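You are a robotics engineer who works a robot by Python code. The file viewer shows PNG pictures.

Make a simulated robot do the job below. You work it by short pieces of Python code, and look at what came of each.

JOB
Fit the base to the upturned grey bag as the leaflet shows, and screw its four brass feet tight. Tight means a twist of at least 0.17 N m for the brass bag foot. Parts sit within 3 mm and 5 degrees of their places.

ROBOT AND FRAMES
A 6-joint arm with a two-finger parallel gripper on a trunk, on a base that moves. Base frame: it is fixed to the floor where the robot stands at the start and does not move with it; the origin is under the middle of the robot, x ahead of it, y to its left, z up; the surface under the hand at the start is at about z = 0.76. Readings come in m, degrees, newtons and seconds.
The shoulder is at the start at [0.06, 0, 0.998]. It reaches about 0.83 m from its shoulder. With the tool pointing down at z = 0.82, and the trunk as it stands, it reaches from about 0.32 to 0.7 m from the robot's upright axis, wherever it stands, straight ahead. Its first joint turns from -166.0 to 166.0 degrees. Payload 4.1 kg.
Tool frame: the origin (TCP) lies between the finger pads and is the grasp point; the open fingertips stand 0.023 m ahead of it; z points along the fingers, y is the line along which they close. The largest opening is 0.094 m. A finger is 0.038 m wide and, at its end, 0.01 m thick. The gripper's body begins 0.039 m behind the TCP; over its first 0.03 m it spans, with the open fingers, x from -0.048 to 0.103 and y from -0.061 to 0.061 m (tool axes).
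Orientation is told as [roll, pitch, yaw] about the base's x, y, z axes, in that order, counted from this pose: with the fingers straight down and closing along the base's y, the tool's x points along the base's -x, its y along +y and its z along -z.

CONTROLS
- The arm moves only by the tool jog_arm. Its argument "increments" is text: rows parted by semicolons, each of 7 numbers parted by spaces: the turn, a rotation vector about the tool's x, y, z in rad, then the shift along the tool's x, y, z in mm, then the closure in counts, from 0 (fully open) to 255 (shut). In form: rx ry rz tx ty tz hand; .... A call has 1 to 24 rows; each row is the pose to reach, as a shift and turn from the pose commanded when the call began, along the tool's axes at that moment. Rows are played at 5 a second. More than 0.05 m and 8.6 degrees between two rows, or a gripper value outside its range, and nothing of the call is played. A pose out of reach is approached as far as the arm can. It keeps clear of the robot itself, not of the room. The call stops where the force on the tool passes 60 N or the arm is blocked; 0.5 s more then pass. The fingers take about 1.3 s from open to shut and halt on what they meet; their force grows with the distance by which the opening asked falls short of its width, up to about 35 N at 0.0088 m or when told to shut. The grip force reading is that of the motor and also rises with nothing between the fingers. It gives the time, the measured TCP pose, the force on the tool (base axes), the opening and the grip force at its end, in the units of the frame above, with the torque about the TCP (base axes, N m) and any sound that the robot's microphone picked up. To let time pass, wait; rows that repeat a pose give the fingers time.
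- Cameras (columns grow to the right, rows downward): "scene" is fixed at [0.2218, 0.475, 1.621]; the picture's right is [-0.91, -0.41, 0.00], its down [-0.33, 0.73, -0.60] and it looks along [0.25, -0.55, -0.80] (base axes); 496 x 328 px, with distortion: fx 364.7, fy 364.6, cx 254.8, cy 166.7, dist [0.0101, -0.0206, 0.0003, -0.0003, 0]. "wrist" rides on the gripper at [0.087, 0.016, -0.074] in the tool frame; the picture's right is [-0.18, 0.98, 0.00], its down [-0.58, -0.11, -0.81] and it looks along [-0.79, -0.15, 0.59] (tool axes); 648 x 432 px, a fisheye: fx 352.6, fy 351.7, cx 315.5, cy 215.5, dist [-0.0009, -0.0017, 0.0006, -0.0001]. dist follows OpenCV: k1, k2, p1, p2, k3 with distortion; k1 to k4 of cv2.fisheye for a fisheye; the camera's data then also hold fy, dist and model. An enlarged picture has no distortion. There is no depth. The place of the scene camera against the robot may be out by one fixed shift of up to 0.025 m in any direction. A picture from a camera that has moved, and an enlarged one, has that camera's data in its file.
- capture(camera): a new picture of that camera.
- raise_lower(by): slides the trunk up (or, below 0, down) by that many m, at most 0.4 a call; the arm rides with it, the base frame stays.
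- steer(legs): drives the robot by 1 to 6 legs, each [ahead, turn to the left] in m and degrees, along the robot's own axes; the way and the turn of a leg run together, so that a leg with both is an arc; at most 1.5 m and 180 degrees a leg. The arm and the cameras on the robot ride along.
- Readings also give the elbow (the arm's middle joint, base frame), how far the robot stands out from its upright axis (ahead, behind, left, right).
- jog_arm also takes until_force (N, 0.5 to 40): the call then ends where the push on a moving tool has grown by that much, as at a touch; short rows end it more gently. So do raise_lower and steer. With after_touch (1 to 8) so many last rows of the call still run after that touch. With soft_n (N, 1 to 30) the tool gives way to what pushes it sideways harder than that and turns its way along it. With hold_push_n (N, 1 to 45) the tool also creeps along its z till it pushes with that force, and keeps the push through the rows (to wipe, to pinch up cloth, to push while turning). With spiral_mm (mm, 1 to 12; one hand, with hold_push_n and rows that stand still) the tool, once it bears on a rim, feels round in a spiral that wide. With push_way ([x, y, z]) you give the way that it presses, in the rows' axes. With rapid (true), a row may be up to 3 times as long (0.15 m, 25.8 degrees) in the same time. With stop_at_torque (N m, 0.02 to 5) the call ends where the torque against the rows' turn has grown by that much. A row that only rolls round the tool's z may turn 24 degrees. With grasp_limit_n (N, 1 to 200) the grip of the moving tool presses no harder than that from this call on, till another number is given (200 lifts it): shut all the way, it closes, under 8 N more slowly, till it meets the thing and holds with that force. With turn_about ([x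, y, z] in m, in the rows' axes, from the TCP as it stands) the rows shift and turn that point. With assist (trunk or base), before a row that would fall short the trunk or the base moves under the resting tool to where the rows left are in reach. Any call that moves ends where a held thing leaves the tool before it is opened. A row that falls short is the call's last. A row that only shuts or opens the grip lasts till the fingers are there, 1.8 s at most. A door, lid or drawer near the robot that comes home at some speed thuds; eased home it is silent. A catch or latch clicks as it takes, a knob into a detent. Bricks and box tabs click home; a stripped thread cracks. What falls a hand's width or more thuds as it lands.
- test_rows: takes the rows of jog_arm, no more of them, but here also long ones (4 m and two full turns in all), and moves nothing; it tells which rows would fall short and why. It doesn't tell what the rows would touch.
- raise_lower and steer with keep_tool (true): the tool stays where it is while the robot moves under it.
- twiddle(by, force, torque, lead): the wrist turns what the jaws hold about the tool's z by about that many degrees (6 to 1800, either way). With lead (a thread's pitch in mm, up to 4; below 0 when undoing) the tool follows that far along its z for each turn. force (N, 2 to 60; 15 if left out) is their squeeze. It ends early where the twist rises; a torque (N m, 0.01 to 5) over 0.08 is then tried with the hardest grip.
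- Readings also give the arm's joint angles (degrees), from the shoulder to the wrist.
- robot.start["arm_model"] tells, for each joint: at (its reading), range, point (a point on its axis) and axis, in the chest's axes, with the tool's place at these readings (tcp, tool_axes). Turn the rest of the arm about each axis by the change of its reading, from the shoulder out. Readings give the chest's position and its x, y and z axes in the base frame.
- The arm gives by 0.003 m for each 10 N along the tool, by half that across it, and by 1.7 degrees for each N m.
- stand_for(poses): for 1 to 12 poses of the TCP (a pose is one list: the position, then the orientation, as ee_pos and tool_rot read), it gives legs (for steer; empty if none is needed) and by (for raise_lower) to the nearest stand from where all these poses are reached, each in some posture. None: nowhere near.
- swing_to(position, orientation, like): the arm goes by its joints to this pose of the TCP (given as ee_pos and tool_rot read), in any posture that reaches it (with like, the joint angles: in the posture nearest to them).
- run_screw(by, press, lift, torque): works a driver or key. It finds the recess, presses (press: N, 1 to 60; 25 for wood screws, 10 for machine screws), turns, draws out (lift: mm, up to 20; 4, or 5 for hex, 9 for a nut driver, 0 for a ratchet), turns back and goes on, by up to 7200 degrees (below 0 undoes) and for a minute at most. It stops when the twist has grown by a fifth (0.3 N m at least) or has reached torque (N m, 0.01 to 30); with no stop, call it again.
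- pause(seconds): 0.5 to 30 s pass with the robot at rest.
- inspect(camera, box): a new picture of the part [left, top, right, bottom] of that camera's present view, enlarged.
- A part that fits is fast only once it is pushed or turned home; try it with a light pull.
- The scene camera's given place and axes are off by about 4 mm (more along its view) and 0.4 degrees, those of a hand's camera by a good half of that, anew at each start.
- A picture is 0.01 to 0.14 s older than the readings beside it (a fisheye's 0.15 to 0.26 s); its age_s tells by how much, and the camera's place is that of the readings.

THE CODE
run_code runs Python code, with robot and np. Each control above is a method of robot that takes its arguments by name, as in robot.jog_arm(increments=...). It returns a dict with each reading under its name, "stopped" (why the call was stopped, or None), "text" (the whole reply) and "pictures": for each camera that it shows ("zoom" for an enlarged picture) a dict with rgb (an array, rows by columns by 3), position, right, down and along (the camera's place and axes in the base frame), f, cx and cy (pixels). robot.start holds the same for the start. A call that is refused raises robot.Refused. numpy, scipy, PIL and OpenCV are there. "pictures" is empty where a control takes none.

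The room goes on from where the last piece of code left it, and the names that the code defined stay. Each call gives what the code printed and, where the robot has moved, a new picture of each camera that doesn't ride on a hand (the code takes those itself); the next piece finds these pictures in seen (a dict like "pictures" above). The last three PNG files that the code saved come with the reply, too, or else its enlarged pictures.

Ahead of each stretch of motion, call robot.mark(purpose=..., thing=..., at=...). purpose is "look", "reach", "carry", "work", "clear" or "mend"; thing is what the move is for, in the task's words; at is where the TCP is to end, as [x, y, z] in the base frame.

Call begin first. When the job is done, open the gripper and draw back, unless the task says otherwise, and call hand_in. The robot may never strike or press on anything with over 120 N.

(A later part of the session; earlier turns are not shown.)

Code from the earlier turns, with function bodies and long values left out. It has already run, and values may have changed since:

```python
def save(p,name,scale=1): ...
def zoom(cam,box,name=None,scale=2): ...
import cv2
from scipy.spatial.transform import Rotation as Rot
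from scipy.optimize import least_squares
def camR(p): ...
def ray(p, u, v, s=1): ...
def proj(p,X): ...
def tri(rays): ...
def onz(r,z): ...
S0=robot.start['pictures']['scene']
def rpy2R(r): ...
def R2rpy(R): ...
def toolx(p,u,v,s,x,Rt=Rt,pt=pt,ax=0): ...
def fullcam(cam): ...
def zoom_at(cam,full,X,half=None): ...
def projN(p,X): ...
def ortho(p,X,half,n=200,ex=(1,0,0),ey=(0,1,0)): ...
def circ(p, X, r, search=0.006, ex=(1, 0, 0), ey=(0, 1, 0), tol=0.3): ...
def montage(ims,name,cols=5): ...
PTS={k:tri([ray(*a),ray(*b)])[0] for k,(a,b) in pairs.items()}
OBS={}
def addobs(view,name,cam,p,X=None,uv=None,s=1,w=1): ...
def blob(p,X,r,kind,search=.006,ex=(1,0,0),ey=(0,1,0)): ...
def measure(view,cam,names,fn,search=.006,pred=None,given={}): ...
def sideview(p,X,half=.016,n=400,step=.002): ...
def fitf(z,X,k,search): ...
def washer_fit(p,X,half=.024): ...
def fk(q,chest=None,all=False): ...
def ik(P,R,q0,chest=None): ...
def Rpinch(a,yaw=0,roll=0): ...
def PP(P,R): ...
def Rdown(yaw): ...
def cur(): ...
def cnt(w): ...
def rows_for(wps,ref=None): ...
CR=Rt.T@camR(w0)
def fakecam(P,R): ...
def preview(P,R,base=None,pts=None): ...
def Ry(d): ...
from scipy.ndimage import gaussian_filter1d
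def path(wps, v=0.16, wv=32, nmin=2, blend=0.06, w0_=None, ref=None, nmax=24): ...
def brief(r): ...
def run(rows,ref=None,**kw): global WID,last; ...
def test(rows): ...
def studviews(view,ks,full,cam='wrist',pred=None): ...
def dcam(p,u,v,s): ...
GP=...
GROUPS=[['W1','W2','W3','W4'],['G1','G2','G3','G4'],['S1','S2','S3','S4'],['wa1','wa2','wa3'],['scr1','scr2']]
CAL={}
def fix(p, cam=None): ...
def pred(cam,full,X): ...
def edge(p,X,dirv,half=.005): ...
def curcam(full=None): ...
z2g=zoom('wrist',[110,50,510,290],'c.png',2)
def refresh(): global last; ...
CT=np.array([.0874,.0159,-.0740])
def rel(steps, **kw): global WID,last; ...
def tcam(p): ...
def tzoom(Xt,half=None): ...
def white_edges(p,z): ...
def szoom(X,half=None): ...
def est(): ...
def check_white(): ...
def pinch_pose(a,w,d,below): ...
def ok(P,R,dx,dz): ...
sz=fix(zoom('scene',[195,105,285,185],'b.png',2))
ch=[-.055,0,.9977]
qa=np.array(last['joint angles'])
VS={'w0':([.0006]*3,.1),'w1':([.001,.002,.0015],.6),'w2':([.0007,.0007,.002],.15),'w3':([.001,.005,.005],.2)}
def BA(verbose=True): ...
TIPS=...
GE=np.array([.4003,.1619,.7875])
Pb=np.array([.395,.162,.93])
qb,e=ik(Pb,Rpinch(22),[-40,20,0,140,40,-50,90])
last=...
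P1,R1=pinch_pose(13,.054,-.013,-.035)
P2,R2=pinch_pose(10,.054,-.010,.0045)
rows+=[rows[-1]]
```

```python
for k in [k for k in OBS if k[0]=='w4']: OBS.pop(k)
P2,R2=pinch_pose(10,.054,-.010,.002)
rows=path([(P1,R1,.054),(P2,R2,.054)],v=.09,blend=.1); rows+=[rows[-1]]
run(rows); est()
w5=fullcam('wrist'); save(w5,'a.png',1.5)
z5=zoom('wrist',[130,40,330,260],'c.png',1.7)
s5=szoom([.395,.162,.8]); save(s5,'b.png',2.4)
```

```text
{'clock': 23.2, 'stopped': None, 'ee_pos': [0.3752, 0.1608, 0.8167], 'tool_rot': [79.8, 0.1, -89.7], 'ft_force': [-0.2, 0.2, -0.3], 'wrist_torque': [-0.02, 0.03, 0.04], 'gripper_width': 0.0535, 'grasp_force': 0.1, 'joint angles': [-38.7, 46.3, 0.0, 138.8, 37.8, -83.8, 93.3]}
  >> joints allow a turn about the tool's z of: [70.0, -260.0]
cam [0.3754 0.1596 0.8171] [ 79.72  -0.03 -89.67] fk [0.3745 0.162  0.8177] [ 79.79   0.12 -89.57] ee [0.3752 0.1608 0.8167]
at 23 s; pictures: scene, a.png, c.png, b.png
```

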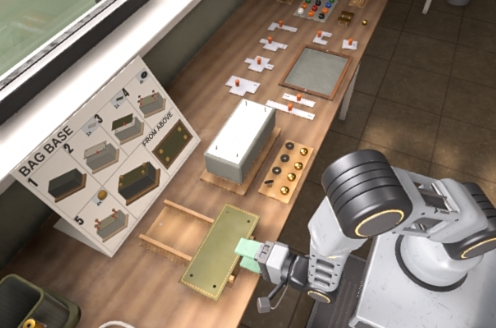

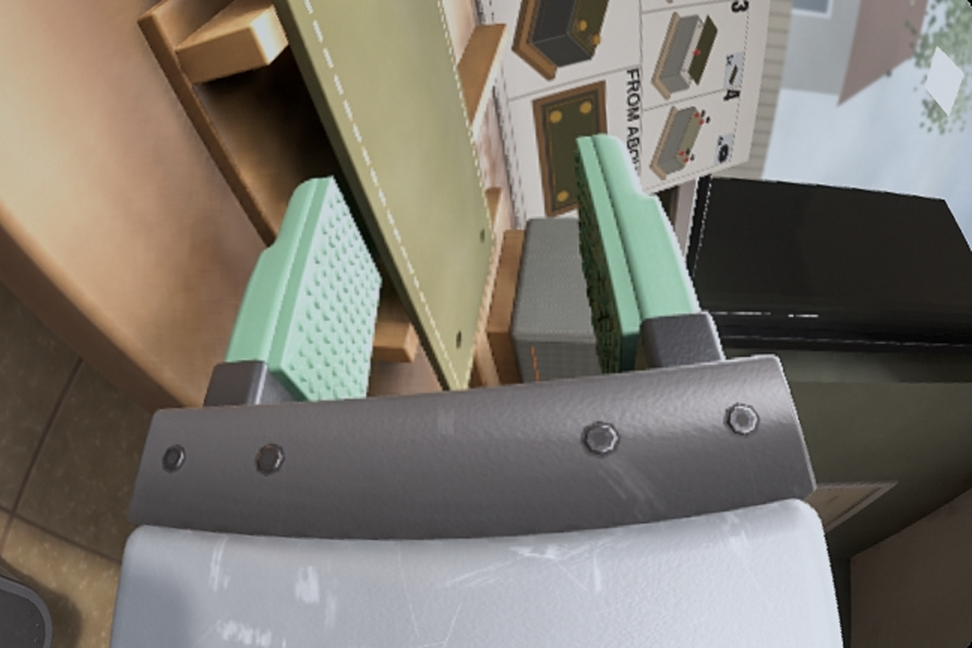

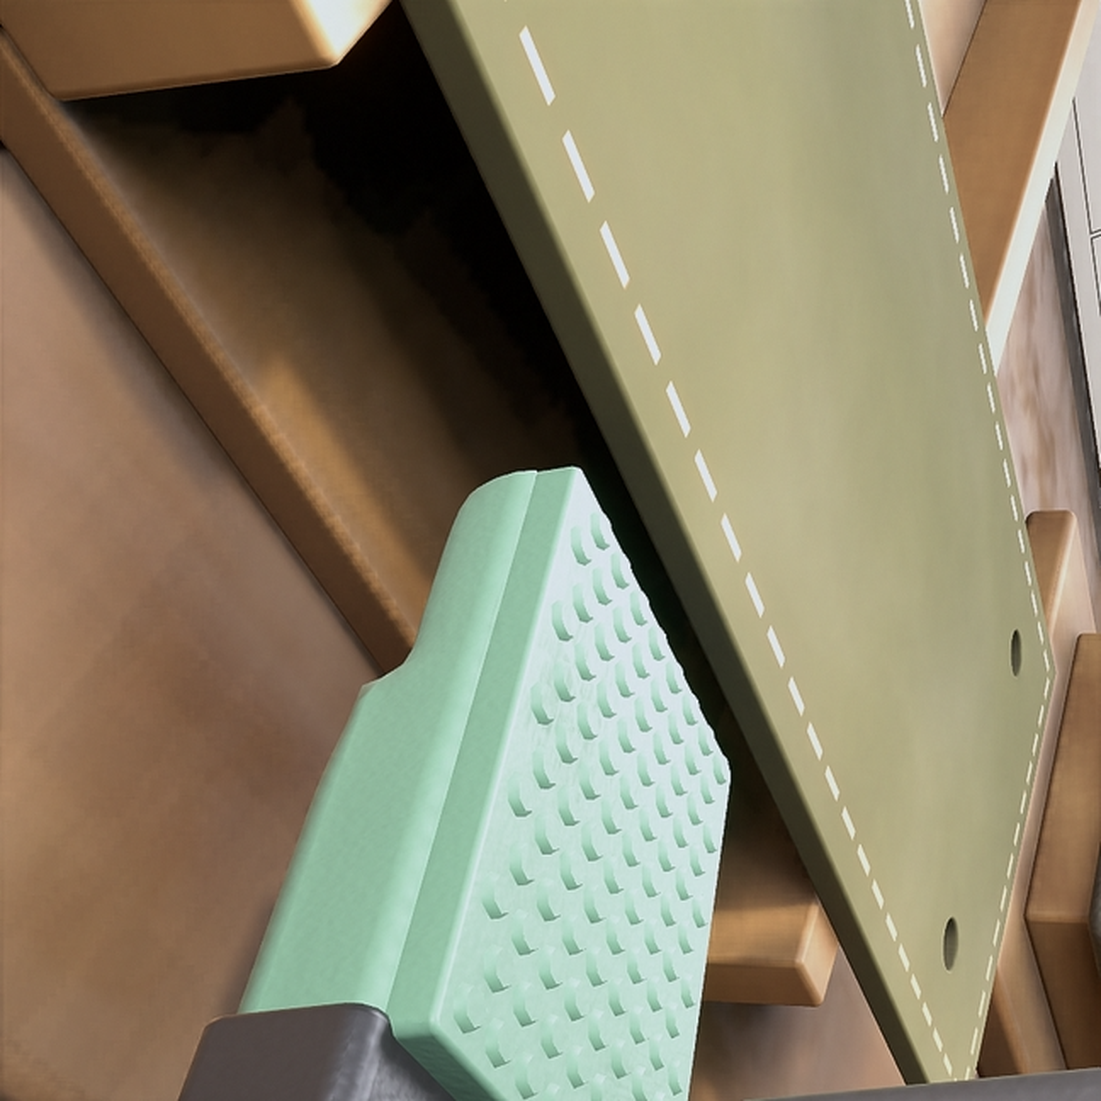

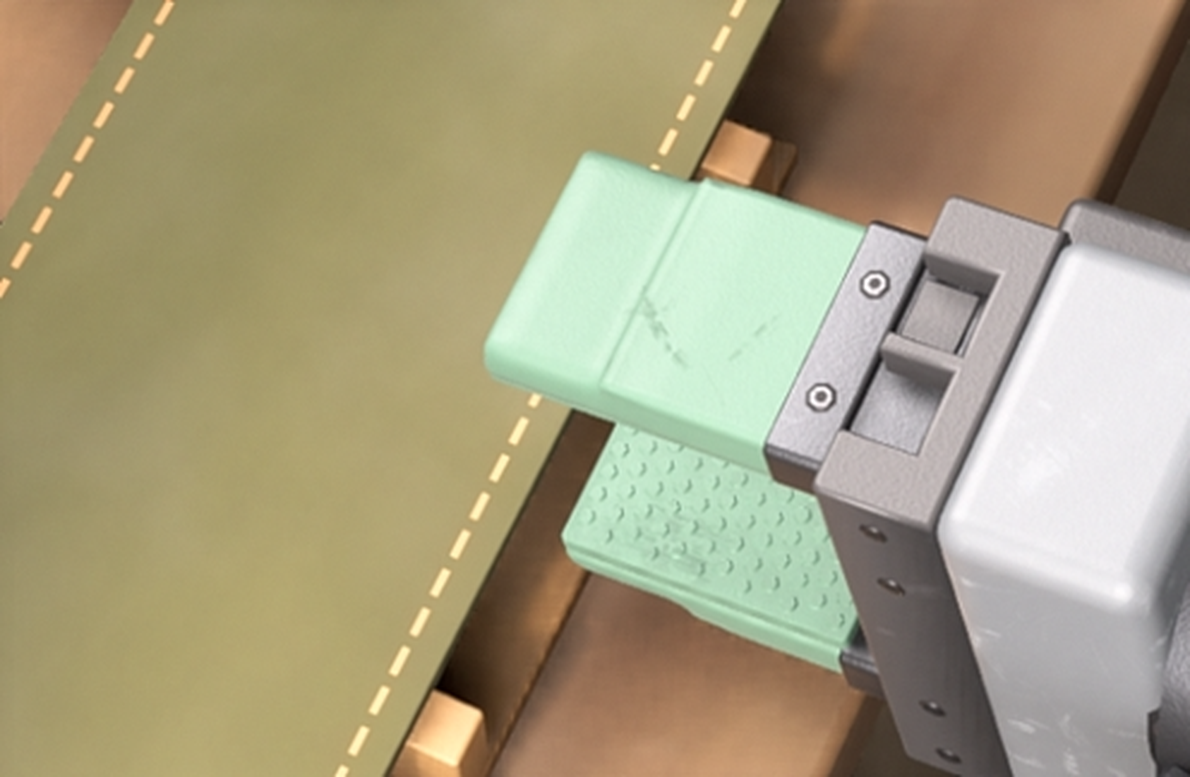

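```python
def solve_pose(wobs,sobs,lines=(),P0=None,R0_=None,sr=.15,sp=.002):
    # wobs: (tool-frame ray, world point); sobs: (world ray, tool point); lines: (tool ray, point, direction)
    if P0 is None: P0,R0_=curcam()
    def f(x):
        P=P0+x[:3]; R=Rot.from_rotvec(x[3:]).as_matrix()@R0_; res=[]
        for (o,d),X in wobs: res+=list(np.cross(X-(P+R@o),R@d)/.0002)
        for (o,d),T in sobs: res+=list(np.cross(P+R@np.array(T)-o,d)/.0003)
        for (o,d),X,u in lines:
            n=np.cross(R@d,u); res.append((X-(P+R@o))@n/np.linalg.norm(n)/.0002)
        return np.r_[res,x[:3]/sp,x[3:]/np.radians(sr)]
    s=least_squares(f,np.zeros(6),x_scale=.001); print('shift mm',(1000*s.x[:3]).round(2),'deg',np.degrees(s.x[3:]).round(2),'cost',round(2*s.cost,1))
    return P0+s.x[:3],Rot.from_rotvec(s.x[3:]).as_matrix()@R0_
t5=tcam(z5)
P5,R5=solve_pose([(ray(t5,950.5,943,1.7),PTS['G2']),(ray(t5,1016,652,1.7),PTS['G1'])],[(ray(s5,563,537,2.4),[.0187,-.0274,.0224])],
  [(ray(t5,u,v,1.7),GE,np.array([0,1.,0])) for u,v in [(401,0),(905,1082)]])
print(P5,R2rpy(R5),'tip rel. edge',1000*(P5+R5@[0,-.0268,.023]-GE))
def wray(p,u,v,s,P,R): o,d=ray(tcam(p),u,v,s); return P+R@o,R@d
def onx(r,x): o,d=r; return o+d*(x-o[0])/d[0]
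print('top edge',onx(wray(z5,445,0,1.7,P5,R5),.4003),'bottom',onx(wray(z5,401,0,1.7,P5,R5),.4003),'board top',onx(wray(z5,260,405,1.7,P5,R5),.3903),'table',onx(wray(z5,200,425,1.7,P5,R5),.3903))
```

```text
shift mm [-1.19  3.06  3.58] deg [ 0.07  0.18 -0.19] cost 31.1
[0.3742 0.1627 0.8207] [ 79.5318   0.0348 -89.8581] tip rel. edge [-8.3631  0.8129  2.6346]
top edge [0.4003 0.2118 0.7904] bottom [0.4003 0.2121 0.7873] board top [0.3903 0.1894 0.7662] table [0.3903 0.1879 0.7595]
at 23 s; pictures: none, as the robot has not moved
```

```python
zA=zoom('wrist',[130,40,330,260]); print('before pause diff',np.abs(zA['rgb'].astype(int)-z5['rgb']).mean(),zA['age_s'])
last=robot.pause(seconds=.5); brief(last); est()
z5b=zoom('wrist',[130,40,330,260],'c.png',1.7); print('after',np.abs(z5b['rgb'].astype(int)-z5['rgb']).mean())
s5b=szoom([.395,.162,.8]); save(s5b,'b.png',2.4)
```

```text
before pause diff 8.002774443682366 0.219
{'clock': 23.7, 'stopped': None, 'ee_pos': [0.3751, 0.1606, 0.8171], 'tool_rot': [79.8, 0.1, -89.7], 'ft_force': [0.3, 1.2, 0.6], 'wrist_torque': [0.01, -0.01, -0.02], 'gripper_width': 0.0535, 'grasp_force': 0.2, 'joint angles': [-38.7, 46.2, 0.0, 138.8, 37.8, -83.7, 93.3]}
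  >> mean force: [0.01, -0.04, 0.13]
cam [0.3752 0.1594 0.8176] [ 79.68  -0.04 -89.68] fk [0.3746 0.1621 0.8181] [ 79.77   0.18 -89.58] ee [0.3751 0.1606 0.8171]
after 23.362842459228776
at 24 s; pictures: scene, c.png, b.png
```

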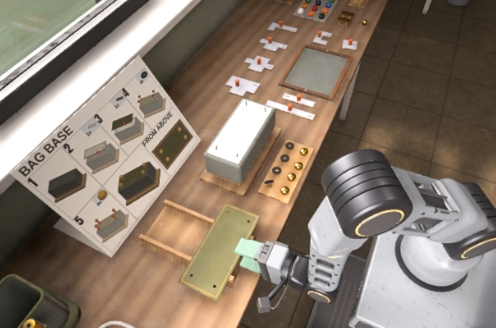

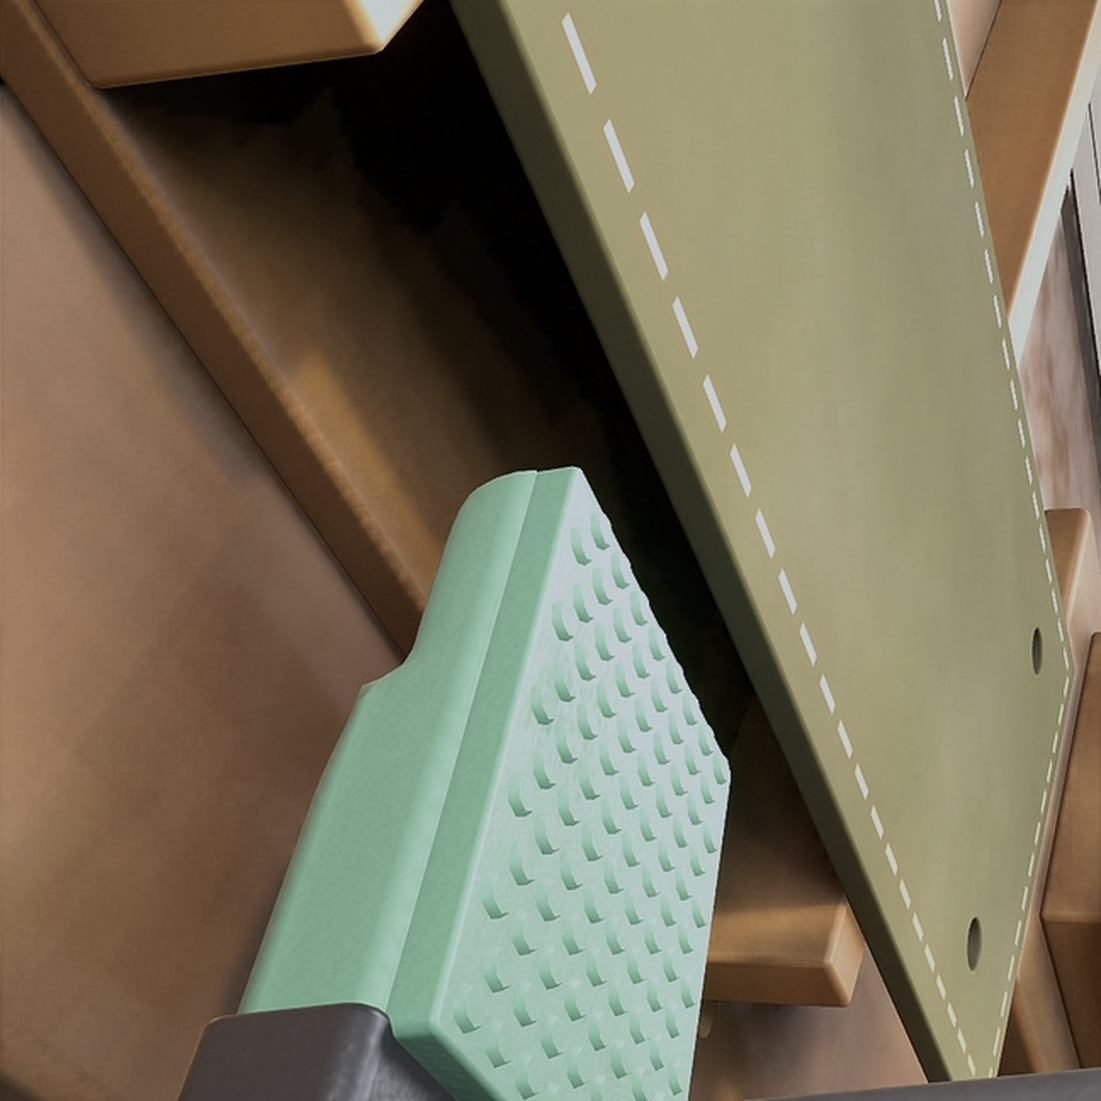

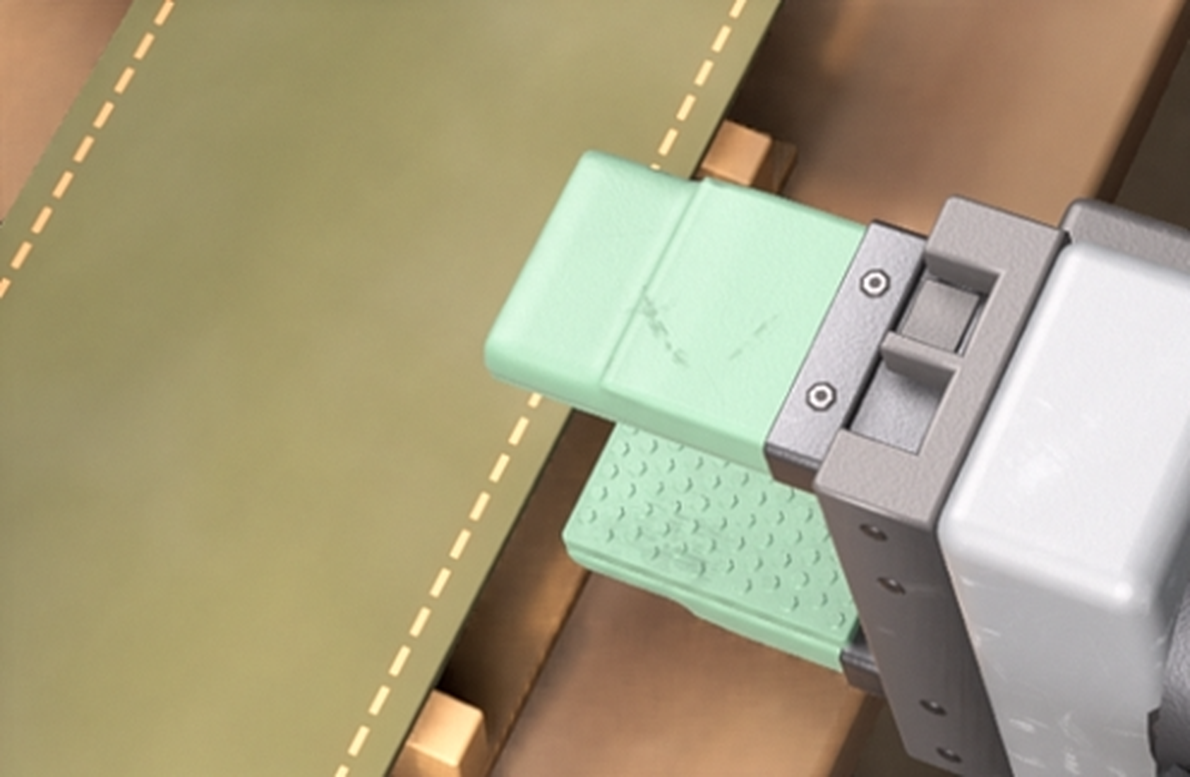

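```python
t5=tcam(z5b)
P5,R5=solve_pose([(ray(t5,974.5,943,1.7),PTS['G2']),(ray(t5,1036.5,650.5,1.7),PTS['G1'])],[(ray(s5b,563,537,2.4),[.0187,-.0274,.0224])],
  [(ray(t5,u,v,1.7),GE,np.array([0,1.,0])) for u,v in [(450,0),(929,1081)]])
print(P5,R2rpy(R5),'tip rel. edge',1000*(P5+R5@[0,-.0268,.023]-GE))
```

```text
shift mm [-0.39  2.08 -0.81] deg [ 0.14  0.13 -0.18] cost 20.2
[0.3748 0.1614 0.8167] [ 79.5531   0.1003 -89.8604] tip rel. edge [-7.701  -0.3614 -1.2808]
at 24 s; pictures: none, as the robot has not moved
```

```python
def relb(steps,R=None,**kw):
    # steps: (rotvec deg, shift mm, opening m) in base axes
    R=cur()[1] if R is None else R
    return rel([(R.T@np.array(r,float),R.T@np.array(t,float),w) for r,t,w in steps],**kw)
Z=[0,0,0]
r=relb([(Z,[2.5,0,-2.5],.054),(Z,[7,0,-3.7],.054),(Z,[11.5,0,-3.7],.054),(Z,[16,0,-3.7],.054),(Z,[19,0,-3.7],.054)],R5,until_force=4)
if r['stopped'] is None:
    rel([(Z,Z,w) for w in (.047,.039,.031,.023,.015,.008,0)],grasp_limit_n=200)
save(fullcam('wrist'),'a.png',1.5)
s6=fix(zoom('scene',[160,190,290,310],'b.png',2.4))
```

```text
{'clock': 25.1, 'stopped': None, 'ee_pos': [0.3933, 0.1608, 0.8136], 'tool_rot': [79.7, 0.1, -89.7], 'ft_force': [0.3, -0.1, 0.3], 'wrist_torque': [0.0, 0.0, 0.0], 'gripper_width': 0.0535, 'grasp_force': 0.2, 'joint angles': [-36.2, 47.0, 0.0, 136.0, 35.5, -82.2, 91.9]}
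  >> joints allow a turn about the tool's z of: [80.0, -260.0]
{'clock': 28.1, 'stopped': None, 'ee_pos': [0.392, 0.1623, 0.8137], 'tool_rot': [80.1, 0.0, -89.7], 'ft_force': [0.1, 0.3, 1.0], 'wrist_torque': [-0.01, 0.01, -0.02], 'gripper_width': 0.003, 'grasp_force': 34.9, 'joint angles': [-36.4, 47.4, 0.0, 135.9, 35.8, -82.9, 91.9]}
  >> mean force: [-0.12, 0.02, -0.36] | joints allow a turn about the tool's z of: [80.0, -260.0]
at 28 s; pictures: scene, a.png, b.png
```

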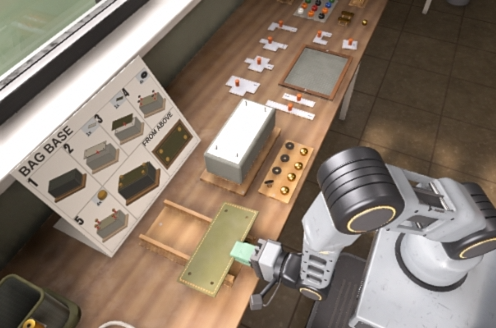

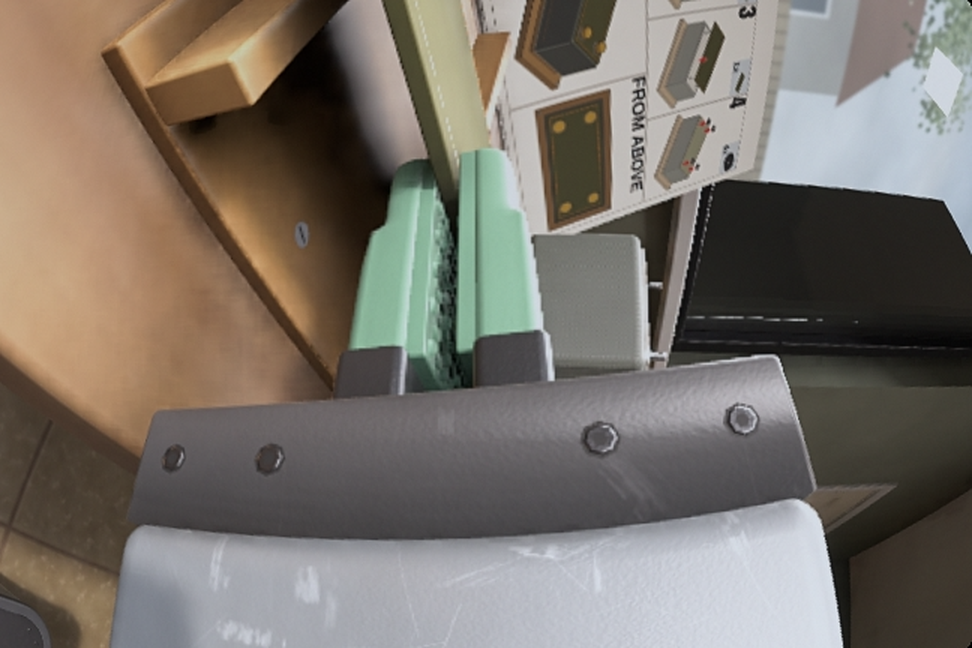

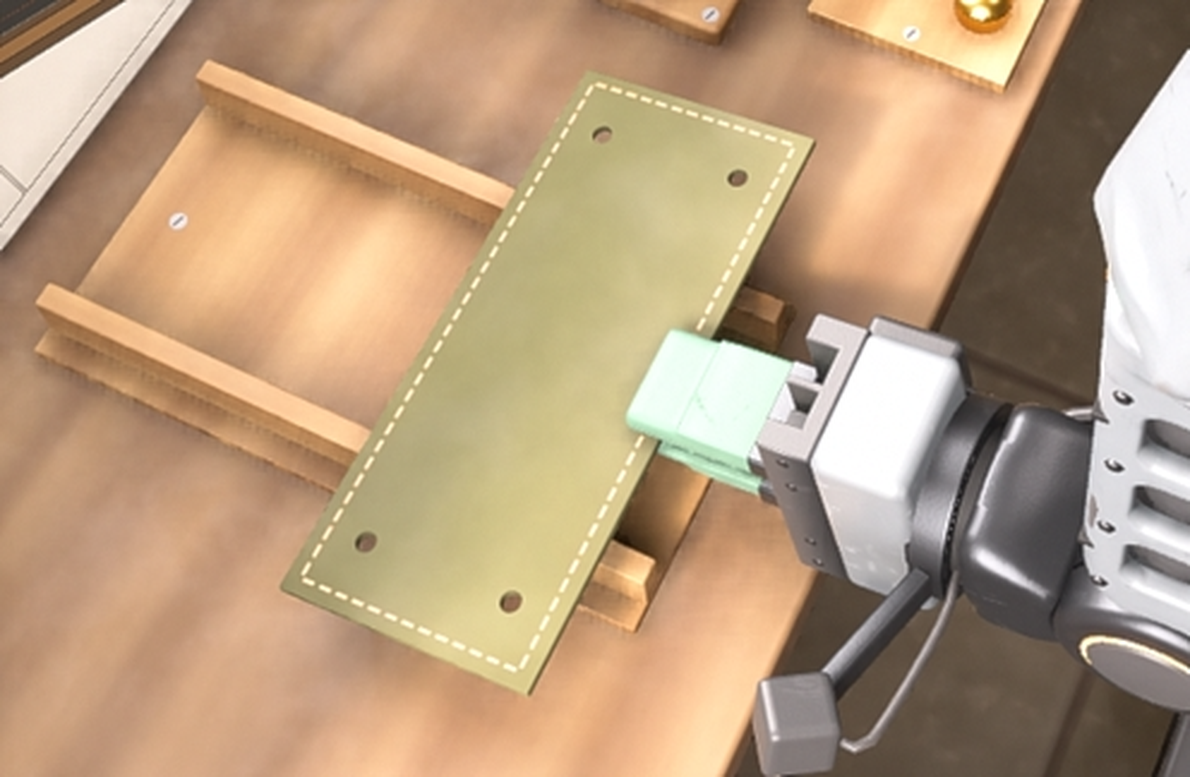

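```python
HL=np.array([[.03,-.09,0],[-.03,-.09,0],[-.03,.09,0],[.03,.09,0]])  # holes 1..4 in the plate's frame
def best():
    Pc,Rc=curcam(); Pe,Re=cur(); return (Pc+Pe)/2,Rot.from_matrix([Rc,Re]).mean().as_matrix()
def green_in_tool(guess,fn='a.png',search=.005):
    P,R=best(); out=[];ims=[];W=[]
    for t in guess:
        X=P+R@t; z=szoom(X); Xc,r,e,vis=circ(z,X,.004,search,ex=R[:,2],ey=R[:,0]); ims.append(vis); out.append(R.T@(Xc-P)); W.append(Xc)
    montage(ims,fn); return np.array(out),np.array(W)
g0=np.array([[h[1],.0015,.0615+h[0]] for h in HL])
GT,GW=green_in_tool(g0); print(1000*GT,np.linalg.norm(GT-np.roll(GT,-1,0),axis=1))
yaw_in=np.degrees(np.arctan2((GT[2]+GT[3]-GT[0]-GT[1])[2],.36)); print('yaw in tool',yaw_in)
SC=np.mean([PTS['S%d'%i] for i in range(1,5)],0); syaw=-np.degrees(np.arctan2((PTS['S3']+PTS['S4']-PTS['S1']-PTS['S2'])[0],.36)); print(SC,syaw)
Rg=Rpinch(5,syaw+yaw_in); Pg=SC+[0,0,.004+.0026+.003]-Rg@GT.mean(0); print(Pg,[(1000*(Pg+Rg@t-PTS['S%d'%(i+1)])).round(1) for i,t in enumerate(GT)])
P,R=cur()
rows=path([(P+[.008,0,.04],Rpinch(9,syaw+yaw_in),0),([.445,.135,.918],Rpinch(6,syaw+yaw_in),0),([.474,.03,.922],Rg,0),(Pg+[0,.015,.02],Rg,0),(Pg,Rg,0)],v=.125,blend=.04,w0_=0,nmax=22); rows+=[rows[-1]]*1
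print(test(rows))
for p_,r_,w_ in rows: print(p_,'far corner',p_+r_@[-.115,-.0015,.112],ik(p_,r_,last['joint angles'])[0])
```

```text
[[-90.0361   1.5     91.7335]
 [-89.481    1.5     31.677 ]
 [ 90.5367   1.5     32.9213]
 [ 89.994    1.5     93.0351]] [0.0601 0.18   0.0601 0.18  ]
yaw in tool 0.405182770734914
[ 0.5396 -0.1383  0.8849] -0.10552306808740045
[ 0.4773 -0.1389  0.8984] [array([-0.1, -0. ,  7. ]), array([ 0.1, -0. , 12.3]), array([ 0. ,  0.1, 12.2]), array([-0.1, -0. ,  6.9])]
every row is in reach
[0.3935 0.1623 0.8211] far corner [0.5043 0.0478 0.8007] [-36.3  46.    0.  136.3  35.8 -82.2  91.4]
[0.3971 0.1619 0.8368] far corner [0.508  0.0475 0.817 ] [-35.9  42.9   0.  137.2  35.6 -80.7  90. ]
[0.404  0.1593 0.8561] far corner [0.515  0.0449 0.8374] [-34.6  39.1   0.  137.9  34.7 -78.7  88.3]
[0.4141 0.1537 0.8736] far corner [0.5254 0.0393 0.8564] [-32.6  36.    0.  138.1  32.9 -76.9  86.7]
[0.4256 0.1467 0.8902] far corner [0.5371 0.0323 0.8745] [-30.2  33.2   0.  137.8  30.8 -74.9  85.4]
[0.4368 0.1386 0.9056] far corner [0.5485 0.0242 0.8914] [-27.8  30.8   0.  137.4  28.7 -73.1  84.3]
[0.4459 0.1258 0.9156] far corner [0.5577 0.0114 0.9025] [-24.8  29.2   0.  137.4  25.8 -71.9  84.2]
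[0.4525 0.1073 0.9188] far corner [ 0.5644 -0.0071  0.9062] [-21.   28.6   0.  137.7  21.8 -71.4  84.9]
[0.4583 0.0868 0.9198] far corner [ 0.5702 -0.0276  0.9075] [-16.9  28.4   0.  138.   17.5 -71.4  85.9]
[0.464  0.0661 0.9206] far corner [ 0.576  -0.0483  0.9087] [-12.8  28.4   0.  137.9  13.1 -71.3  86.9]
[0.4694 0.0454 0.9213] far corner [ 0.5814 -0.069   0.9098] [ -8.6  28.5   0.  137.7   8.8 -71.1  87.9]
[0.4731 0.0244 0.9216] far corner [ 0.5851 -0.09    0.9104] [ -4.5  28.6   0.  137.4   4.5 -71.   88.9]
[0.4745 0.0031 0.9214] far corner [ 0.5865 -0.1113  0.9101] [ -0.4  28.7   0.  137.3   0.1 -71.   90. ]
[ 0.475  -0.0183  0.9209] far corner [ 0.5871 -0.1327  0.9096] [  3.7  28.9   0.  137.1  -4.2 -71.   91. ]
[ 0.4755 -0.0397  0.9204] far corner [ 0.5876 -0.1542  0.9091] [  7.7  29.2   0.  136.5  -8.5 -70.8  92.1]
[ 0.476  -0.0612  0.9199] far corner [ 0.588  -0.1756  0.9086] [ 11.7  29.6   0.  135.7 -12.7 -70.6  93.2]
[ 0.4764 -0.0826  0.9194] far corner [ 0.5885 -0.197   0.9081] [ 15.5  30.1   0.  134.6 -16.8 -70.3  94.4]
[ 0.4769 -0.1037  0.9182] far corner [ 0.5889 -0.2181  0.9069] [ 19.2  30.9   0.  133.2 -20.7 -70.1  95.6]
[ 0.4772 -0.1225  0.9126] far corner [ 0.5892 -0.2369  0.9014] [ 22.3  32.5   0.  131.6 -24.  -70.4  96.4]
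[ 0.4773 -0.134   0.9035] far corner [ 0.5894 -0.2484  0.8923] [ 24.1  34.6   0.  130.3 -25.8 -71.3  96.5]
[ 0.4773 -0.1389  0.8984] far corner [ 0.5894 -0.2533  0.8872] [ 24.9  35.7   0.  129.6 -26.5 -71.8  96.5]
[ 0.4773 -0.1389  0.8984] far corner [ 0.5894 -0.2533  0.8872] [ 24.9  35.7   0.  129.6 -26.5 -71.8  96.5]
at 28 s; pictures: scene, a.png
```

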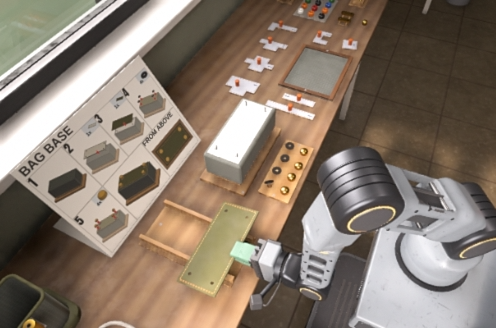

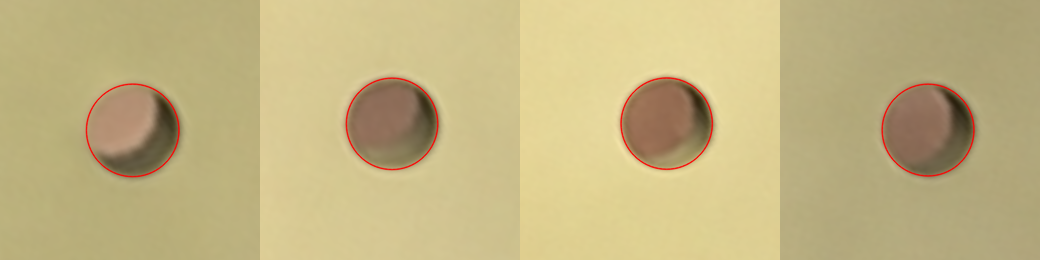

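```python
robot.mark(purpose='carry',thing='green leather base',at=[float(v) for v in Pg-[0,0,.013]])
run(rows+[rows[-1]]); est()
GT2,GW=green_in_tool(GT); print(1000*GT2); SS=np.array([PTS['S%d'%i] for i in range(1,5)]); print((1000*(GW-SS)).round(2))
z7=zoom('wrist',[180,0,400,260],'c.png',1.7)
s7=fix(zoom('scene',[185,85,315,195],'b.png',2.4))
```

```text
{'clock': 32.8, 'stopped': None, 'ee_pos': [0.4762, -0.1402, 0.8975], 'tool_rot': [84.8, -0.2, -89.7], 'ft_force': [1.0, 0.3, -1.0], 'wrist_torque': [0.0, 0.02, -0.01], 'gripper_width': 0.003, 'grasp_force': 35.1, 'joint angles': [25.0, 35.6, 0.0, 129.8, -26.7, -71.7, 96.4]}
  >> mean force: [0.74, 0.08, -1.04] | joints allow a turn about the tool's z of: [70.0, -260.0]
cam [ 0.4758 -0.1409  0.8972] [ 84.81  -0.21 -89.66] fk [ 0.4762 -0.139   0.8983] [ 84.84  -0.12 -89.62] ee [ 0.4762 -0.1402  0.8975]
[[-87.8103   1.5     89.8769]
 [-87.4607   1.5     30.0146]
 [ 91.9968   1.5     31.637 ]
 [ 91.4189   1.5     91.6318]]
[[-3.27  0.53  6.13]
 [-2.91  0.36 11.56]
 [-2.62 -0.14 10.76]
 [-2.86 -0.26  5.32]]
at 33 s; pictures: scene, a.png, c.png, b.png
```

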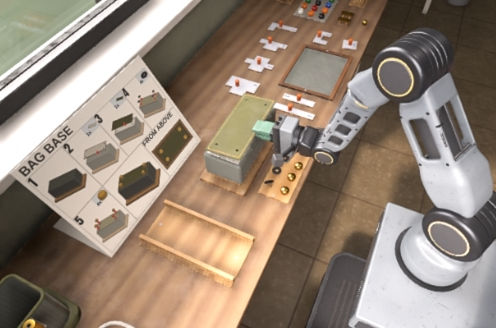

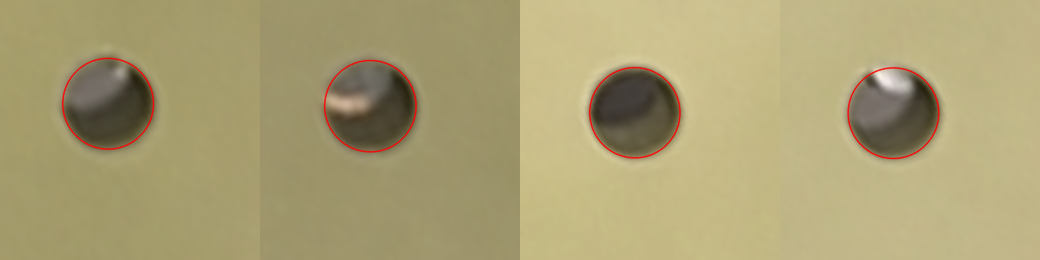

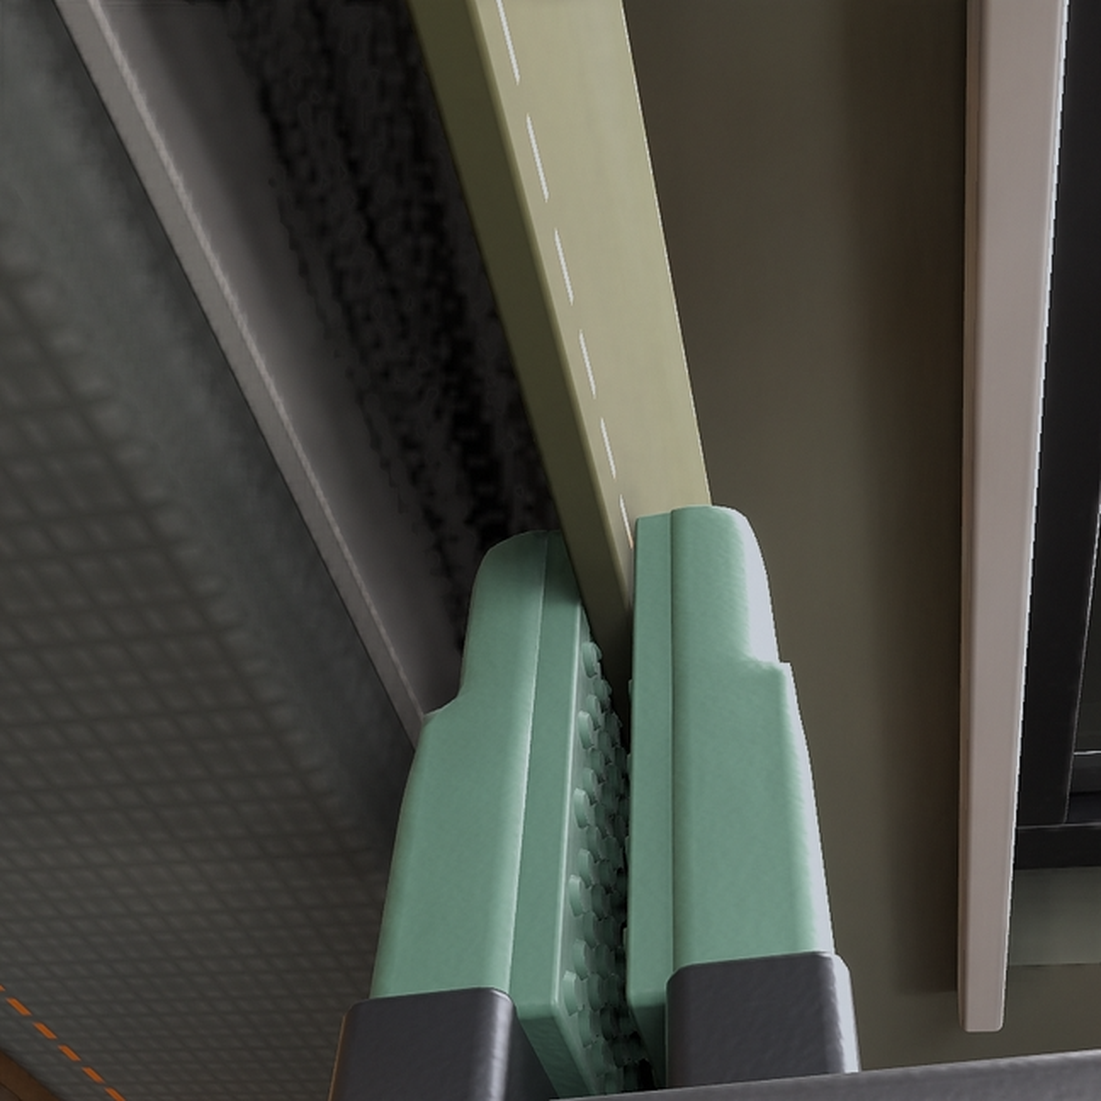

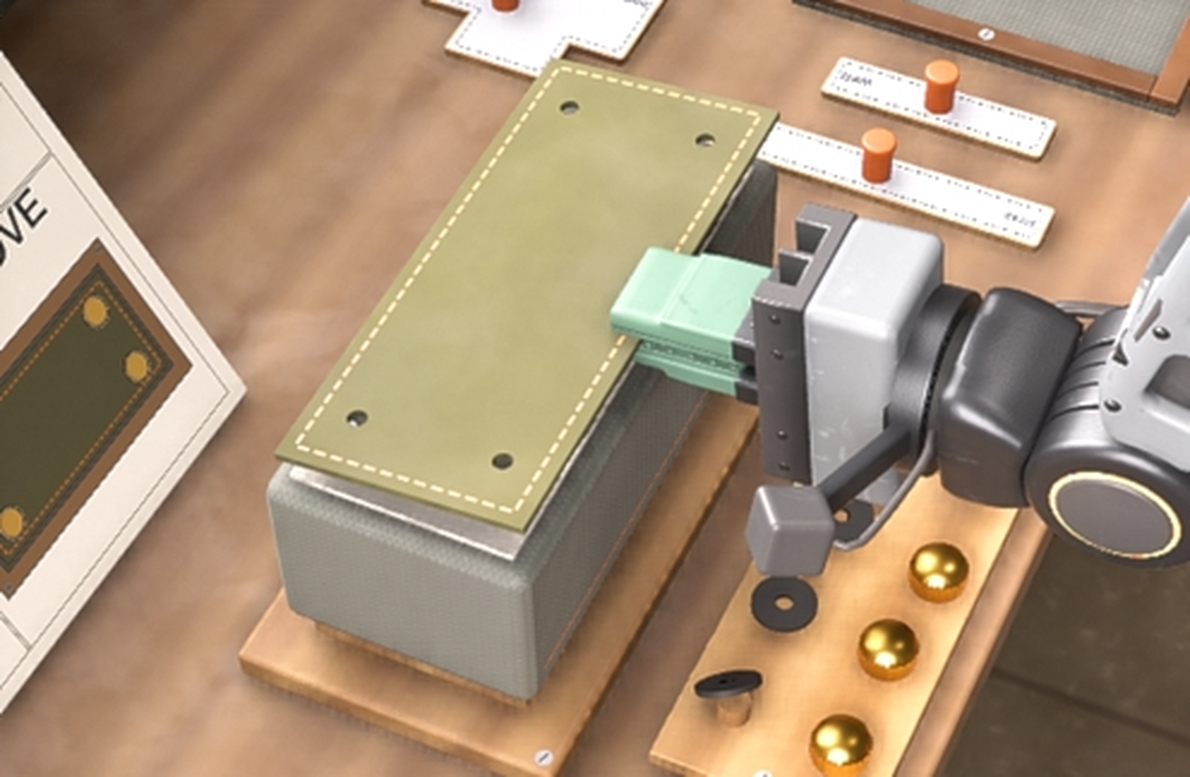

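```python
# white board's near edge from the earlier scene picture
WT=SC[2]-.0135
we=[onz(ray(dict(sz,**{k:fix(S0)[k] for k in('position','right','down','along')}),u,v,2),WT) for u,v in [(484,476),(757,27),(227,383)]]; print(we)
def linefit(p,a,b,s,n=12,hw=7):
    a=(np.array(a)+.5)/s-.5;b=(np.array(b)+.5)/s-.5; d=(b-a)/np.linalg.norm(b-a); nrm=np.array([-d[1],d[0]]); out=[]; t=np.linspace(-hw,hw,141)
    for f in np.linspace(.08,.92,n):
        c=a+(b-a)*f; uv=(c+t[None,:,None]*nrm+np.linspace(-6,6,13)[:,None,None]*d).astype(np.float32)
        pr=cv2.remap(p['rgb'].astype(np.float32),uv[...,0],uv[...,1],cv2.INTER_CUBIC).mean(0); g=np.linalg.norm(gaussian_filter1d(pr,6,axis=0,order=1),axis=1); out.append((f,t[g.argmax()]))
    out=np.array(out); k=least_squares(lambda q:q[0]+q[1]*out[:,0]-out[:,1],[np.median(out[:,1]),0],loss='cauchy',f_scale=.3).x
    return [ray(p,*(a+(b-a)*f+nrm*(k[0]+k[1]*f))) for f in(.08,.92)]
def solve_green(GW,zw,white_line):
    t=tcam(zw); P0,R0_=best(); so=fix(S0)['position']; H=SS-SC
    Lw=linefit(t,*white_line,1.7); Lg=linefit(t,(409,0),(590,635),1.7); Lf=linefit(t,(622,0),(710,505),1.7)
    uw=(we[0]-we[1])/np.linalg.norm(we[0]-we[1]); Xw=we[0]-[0,0,.0025]
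    RP=np.array([[0,0,1],[1,0,0],[0,1,0.]]).T; Rs_=Rot.from_euler('z',syaw,degrees=True).as_matrix()
    def un(x):
        P=P0+x[:3]; R=Rot.from_rotvec(x[3:6]).as_matrix()@R0_; c=np.array([0,.0015,.062])+x[6:9]; Rp=Rot.from_rotvec(x[9:12]).as_matrix()@RP; return P,R,c,Rp
    def ld(o,d,X,u): n=np.cross(d,u); return (X-o)@n/np.linalg.norm(n)
    def f(x):
        P,R,c,Rp=un(x); res=[]
        for h,g in zip(H,GW): d=(g-so)/np.linalg.norm(g-so); res+=list(np.cross(P+R@(c+Rp@Rs_.T@h)-so,d)/.00012)
        for o,d in Lw: res.append(ld(P+R@o,R@d,Xw,uw)/.00025)
        for o,d in Lg: res.append(ld(o,d,c+Rp@[-.05,0,-.003],Rp[:,1])/.0001)
        for o,d in Lf: res.append(ld(o,d,c+Rp@[.05,0,0],Rp[:,1])/.0002)
        return np.r_[res,x[:3]/.0015,x[3:6]/np.radians(.15),x[6]/.001,x[7]/.0005,x[8]/.001,x[9:12]/np.radians([1,1,.4])]
    s=least_squares(f,np.zeros(12),x_scale=.001); P,R,c,Rp=un(s.x)
    print('cost',2*s.cost,'tool shift',1000*s.x[:3],np.degrees(s.x[3:6]),'plate in tool',1000*c,np.degrees(s.x[9:12]))
    E=np.array([P+R@(c+Rp@(Rs_.T@h-[0,0,.0015])) for h in H])-SS; print('holes (mid) - stud tops\n',(1000*E).round(2)); return P,R,E
P7,R7,E=solve_green(GW,z7,((53,0),(416,745)))
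```

```text
[array([ 0.4938, -0.0277,  0.8714]), array([ 0.4938, -0.2465,  0.8714]), array([ 0.5856, -0.0272,  0.8714])]
cost 6.742974982286605 tool shift [-0.2831  0.6363 -1.1683] [ 0.0614  0.1774 -0.0166] plate in tool [ 0.2854  1.6179 61.6472] [-0.3331 -0.4463  0.0479]
holes (mid) - stud tops
 [[-2.65 -1.03  3.22]
 [-2.42 -0.98  8.49]
 [-2.29 -0.98  8.06]
 [-2.52 -1.03  2.79]]
at 33 s; pictures: none, as the robot has not moved
```

```python
relb([(Z,[1.8,.75,0],0),(Z,[2.4,1,0],0),(Z,[2.4,1,0],0),(Z,[2.4,1,0],0)],R7)
GT2,GW=green_in_tool(GT2); z8=zoom('wrist',[180,0,400,260],'c.png',1.7)
def wline(z):
    P,R=PEST; t=tcam(z); Xw=we[0]-[0,0,.0025]
    return [tuple((proj(t,R.T@(np.array([Xw[0],y,Xw[2]])-P))+.5)*1.7-.5) for y in(-.09,-.15)]
PEST=(P7+[.0024,.001,0],R7); print(wline(z8))
P8,R8,E=solve_green(GW,z8,wline(z8))
```

```text
{'clock': 33.7, 'stopped': None, 'ee_pos': [0.4785, -0.1395, 0.8977], 'tool_rot': [84.8, -0.2, -89.7], 'ft_force': [-0.8, 0.1, -1.1], 'wrist_torque': [0.01, 0.03, 0.0], 'gripper_width': 0.003, 'grasp_force': 35.3, 'joint angles': [24.7, 35.8, 0.0, 129.3, -26.5, -71.3, 96.5]}
  >> mean force: [-0.35, -0.21, -0.72] | joints allow a turn about the tool's z of: [70.0, -260.0]
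[(np.float64(158.6581839625089), np.float64(257.4663294865418)), (np.float64(436.60303431527393), np.float64(818.8940149316319))]
cost 9.074457774500388 tool shift [-0.1099  0.3916 -2.0619] [ 0.0317  0.1993 -0.0157] plate in tool [ 0.1736  1.56   62.0779] [-0.3184 -0.4877 -0.0173]
holes (mid) - stud tops
 [[ 0.44 -1.23  2.9 ]
 [ 0.68 -1.14  8.23]
 [ 0.9  -1.14  7.67]
 [ 0.66 -1.23  2.33]]
at 34 s; pictures: scene, a.png, c.png
```

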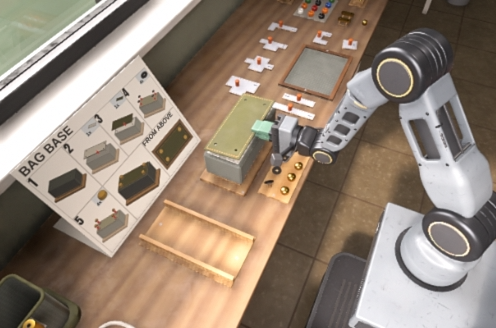

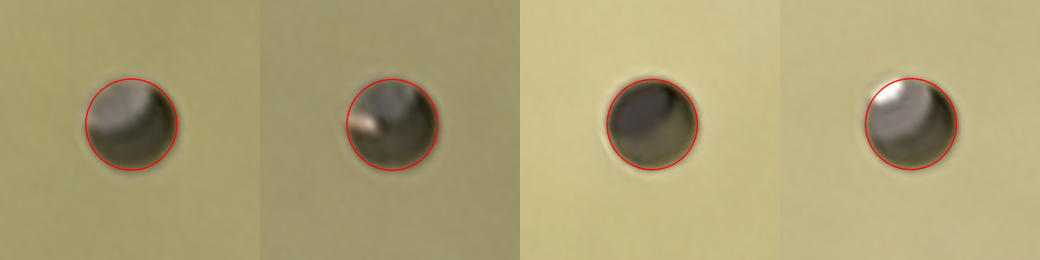

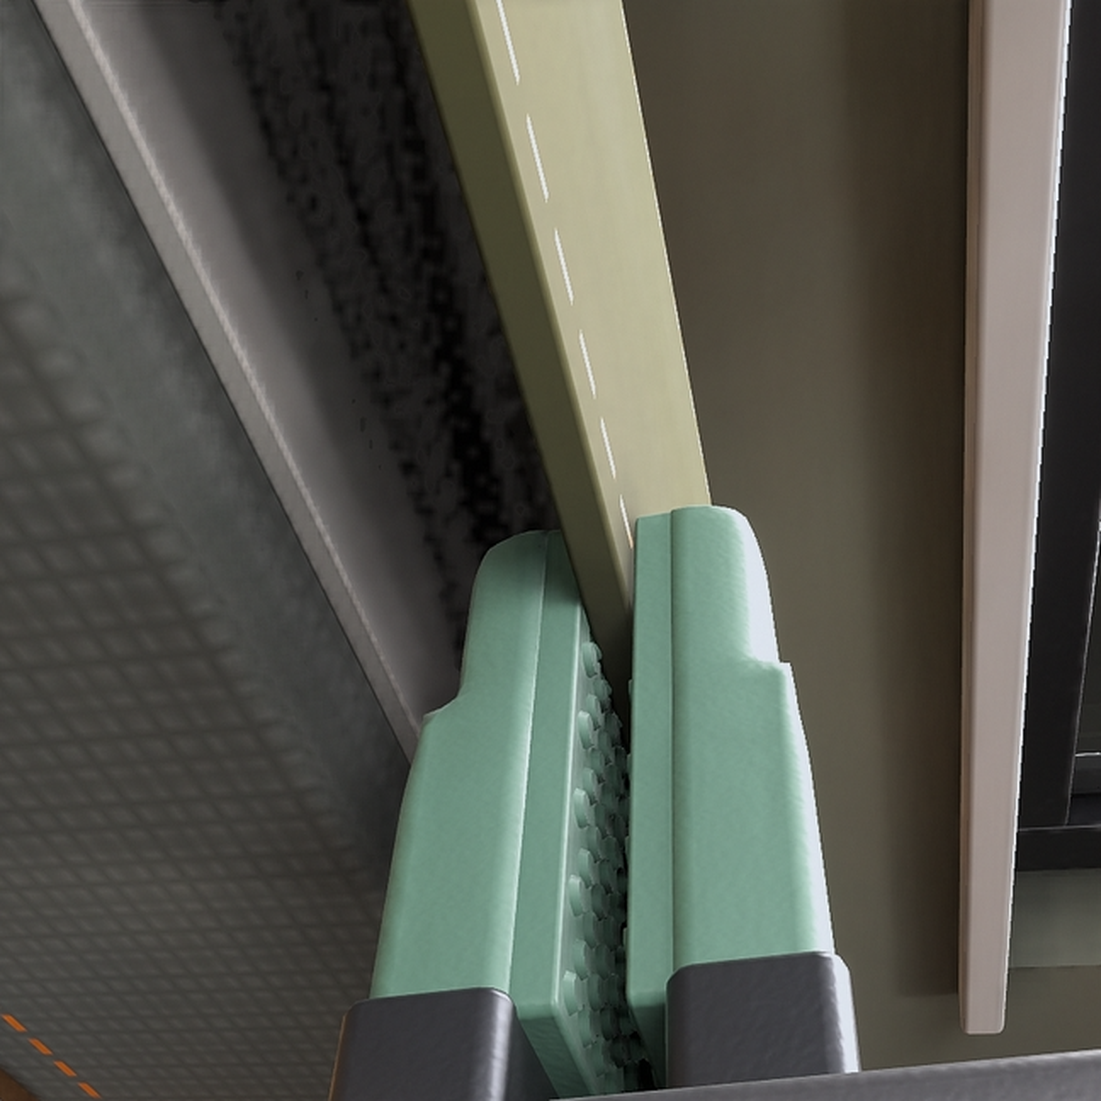

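```python
relb([(Z,[-.5,1.2,0],0)]+[(Z,[-.5,1.2,-d],0) for d in (1,2.5,4,5.5,7,8.5,9.8)]+[(Z,[-.5,1.2,-9.8],0)]*2,R8,until_force=3)
GT2,GW=green_in_tool(GT2); z8=zoom('wrist',[180,0,400,260],'c.png',1.7)
s7=fix(zoom('scene',[190,90,290,180],'b.png',2.4))
```

```text
{'clock': 35.9, 'stopped': None, 'ee_pos': [0.4776, -0.138, 0.8883], 'tool_rot': [84.8, -0.2, -89.8], 'ft_force': [0.6, -0.6, -0.1], 'wrist_torque': [-0.02, 0.09, -0.04], 'gripper_width': 0.003, 'grasp_force': 35.4, 'joint angles': [24.5, 37.6, 0.0, 129.0, -26.0, -72.6, 95.8]}
  >> mean force: [-0.17, -0.59, -0.91] | joints allow a turn about the tool's z of: [70.0, -260.0]
at 36 s; pictures: scene, a.png, c.png, b.png
```

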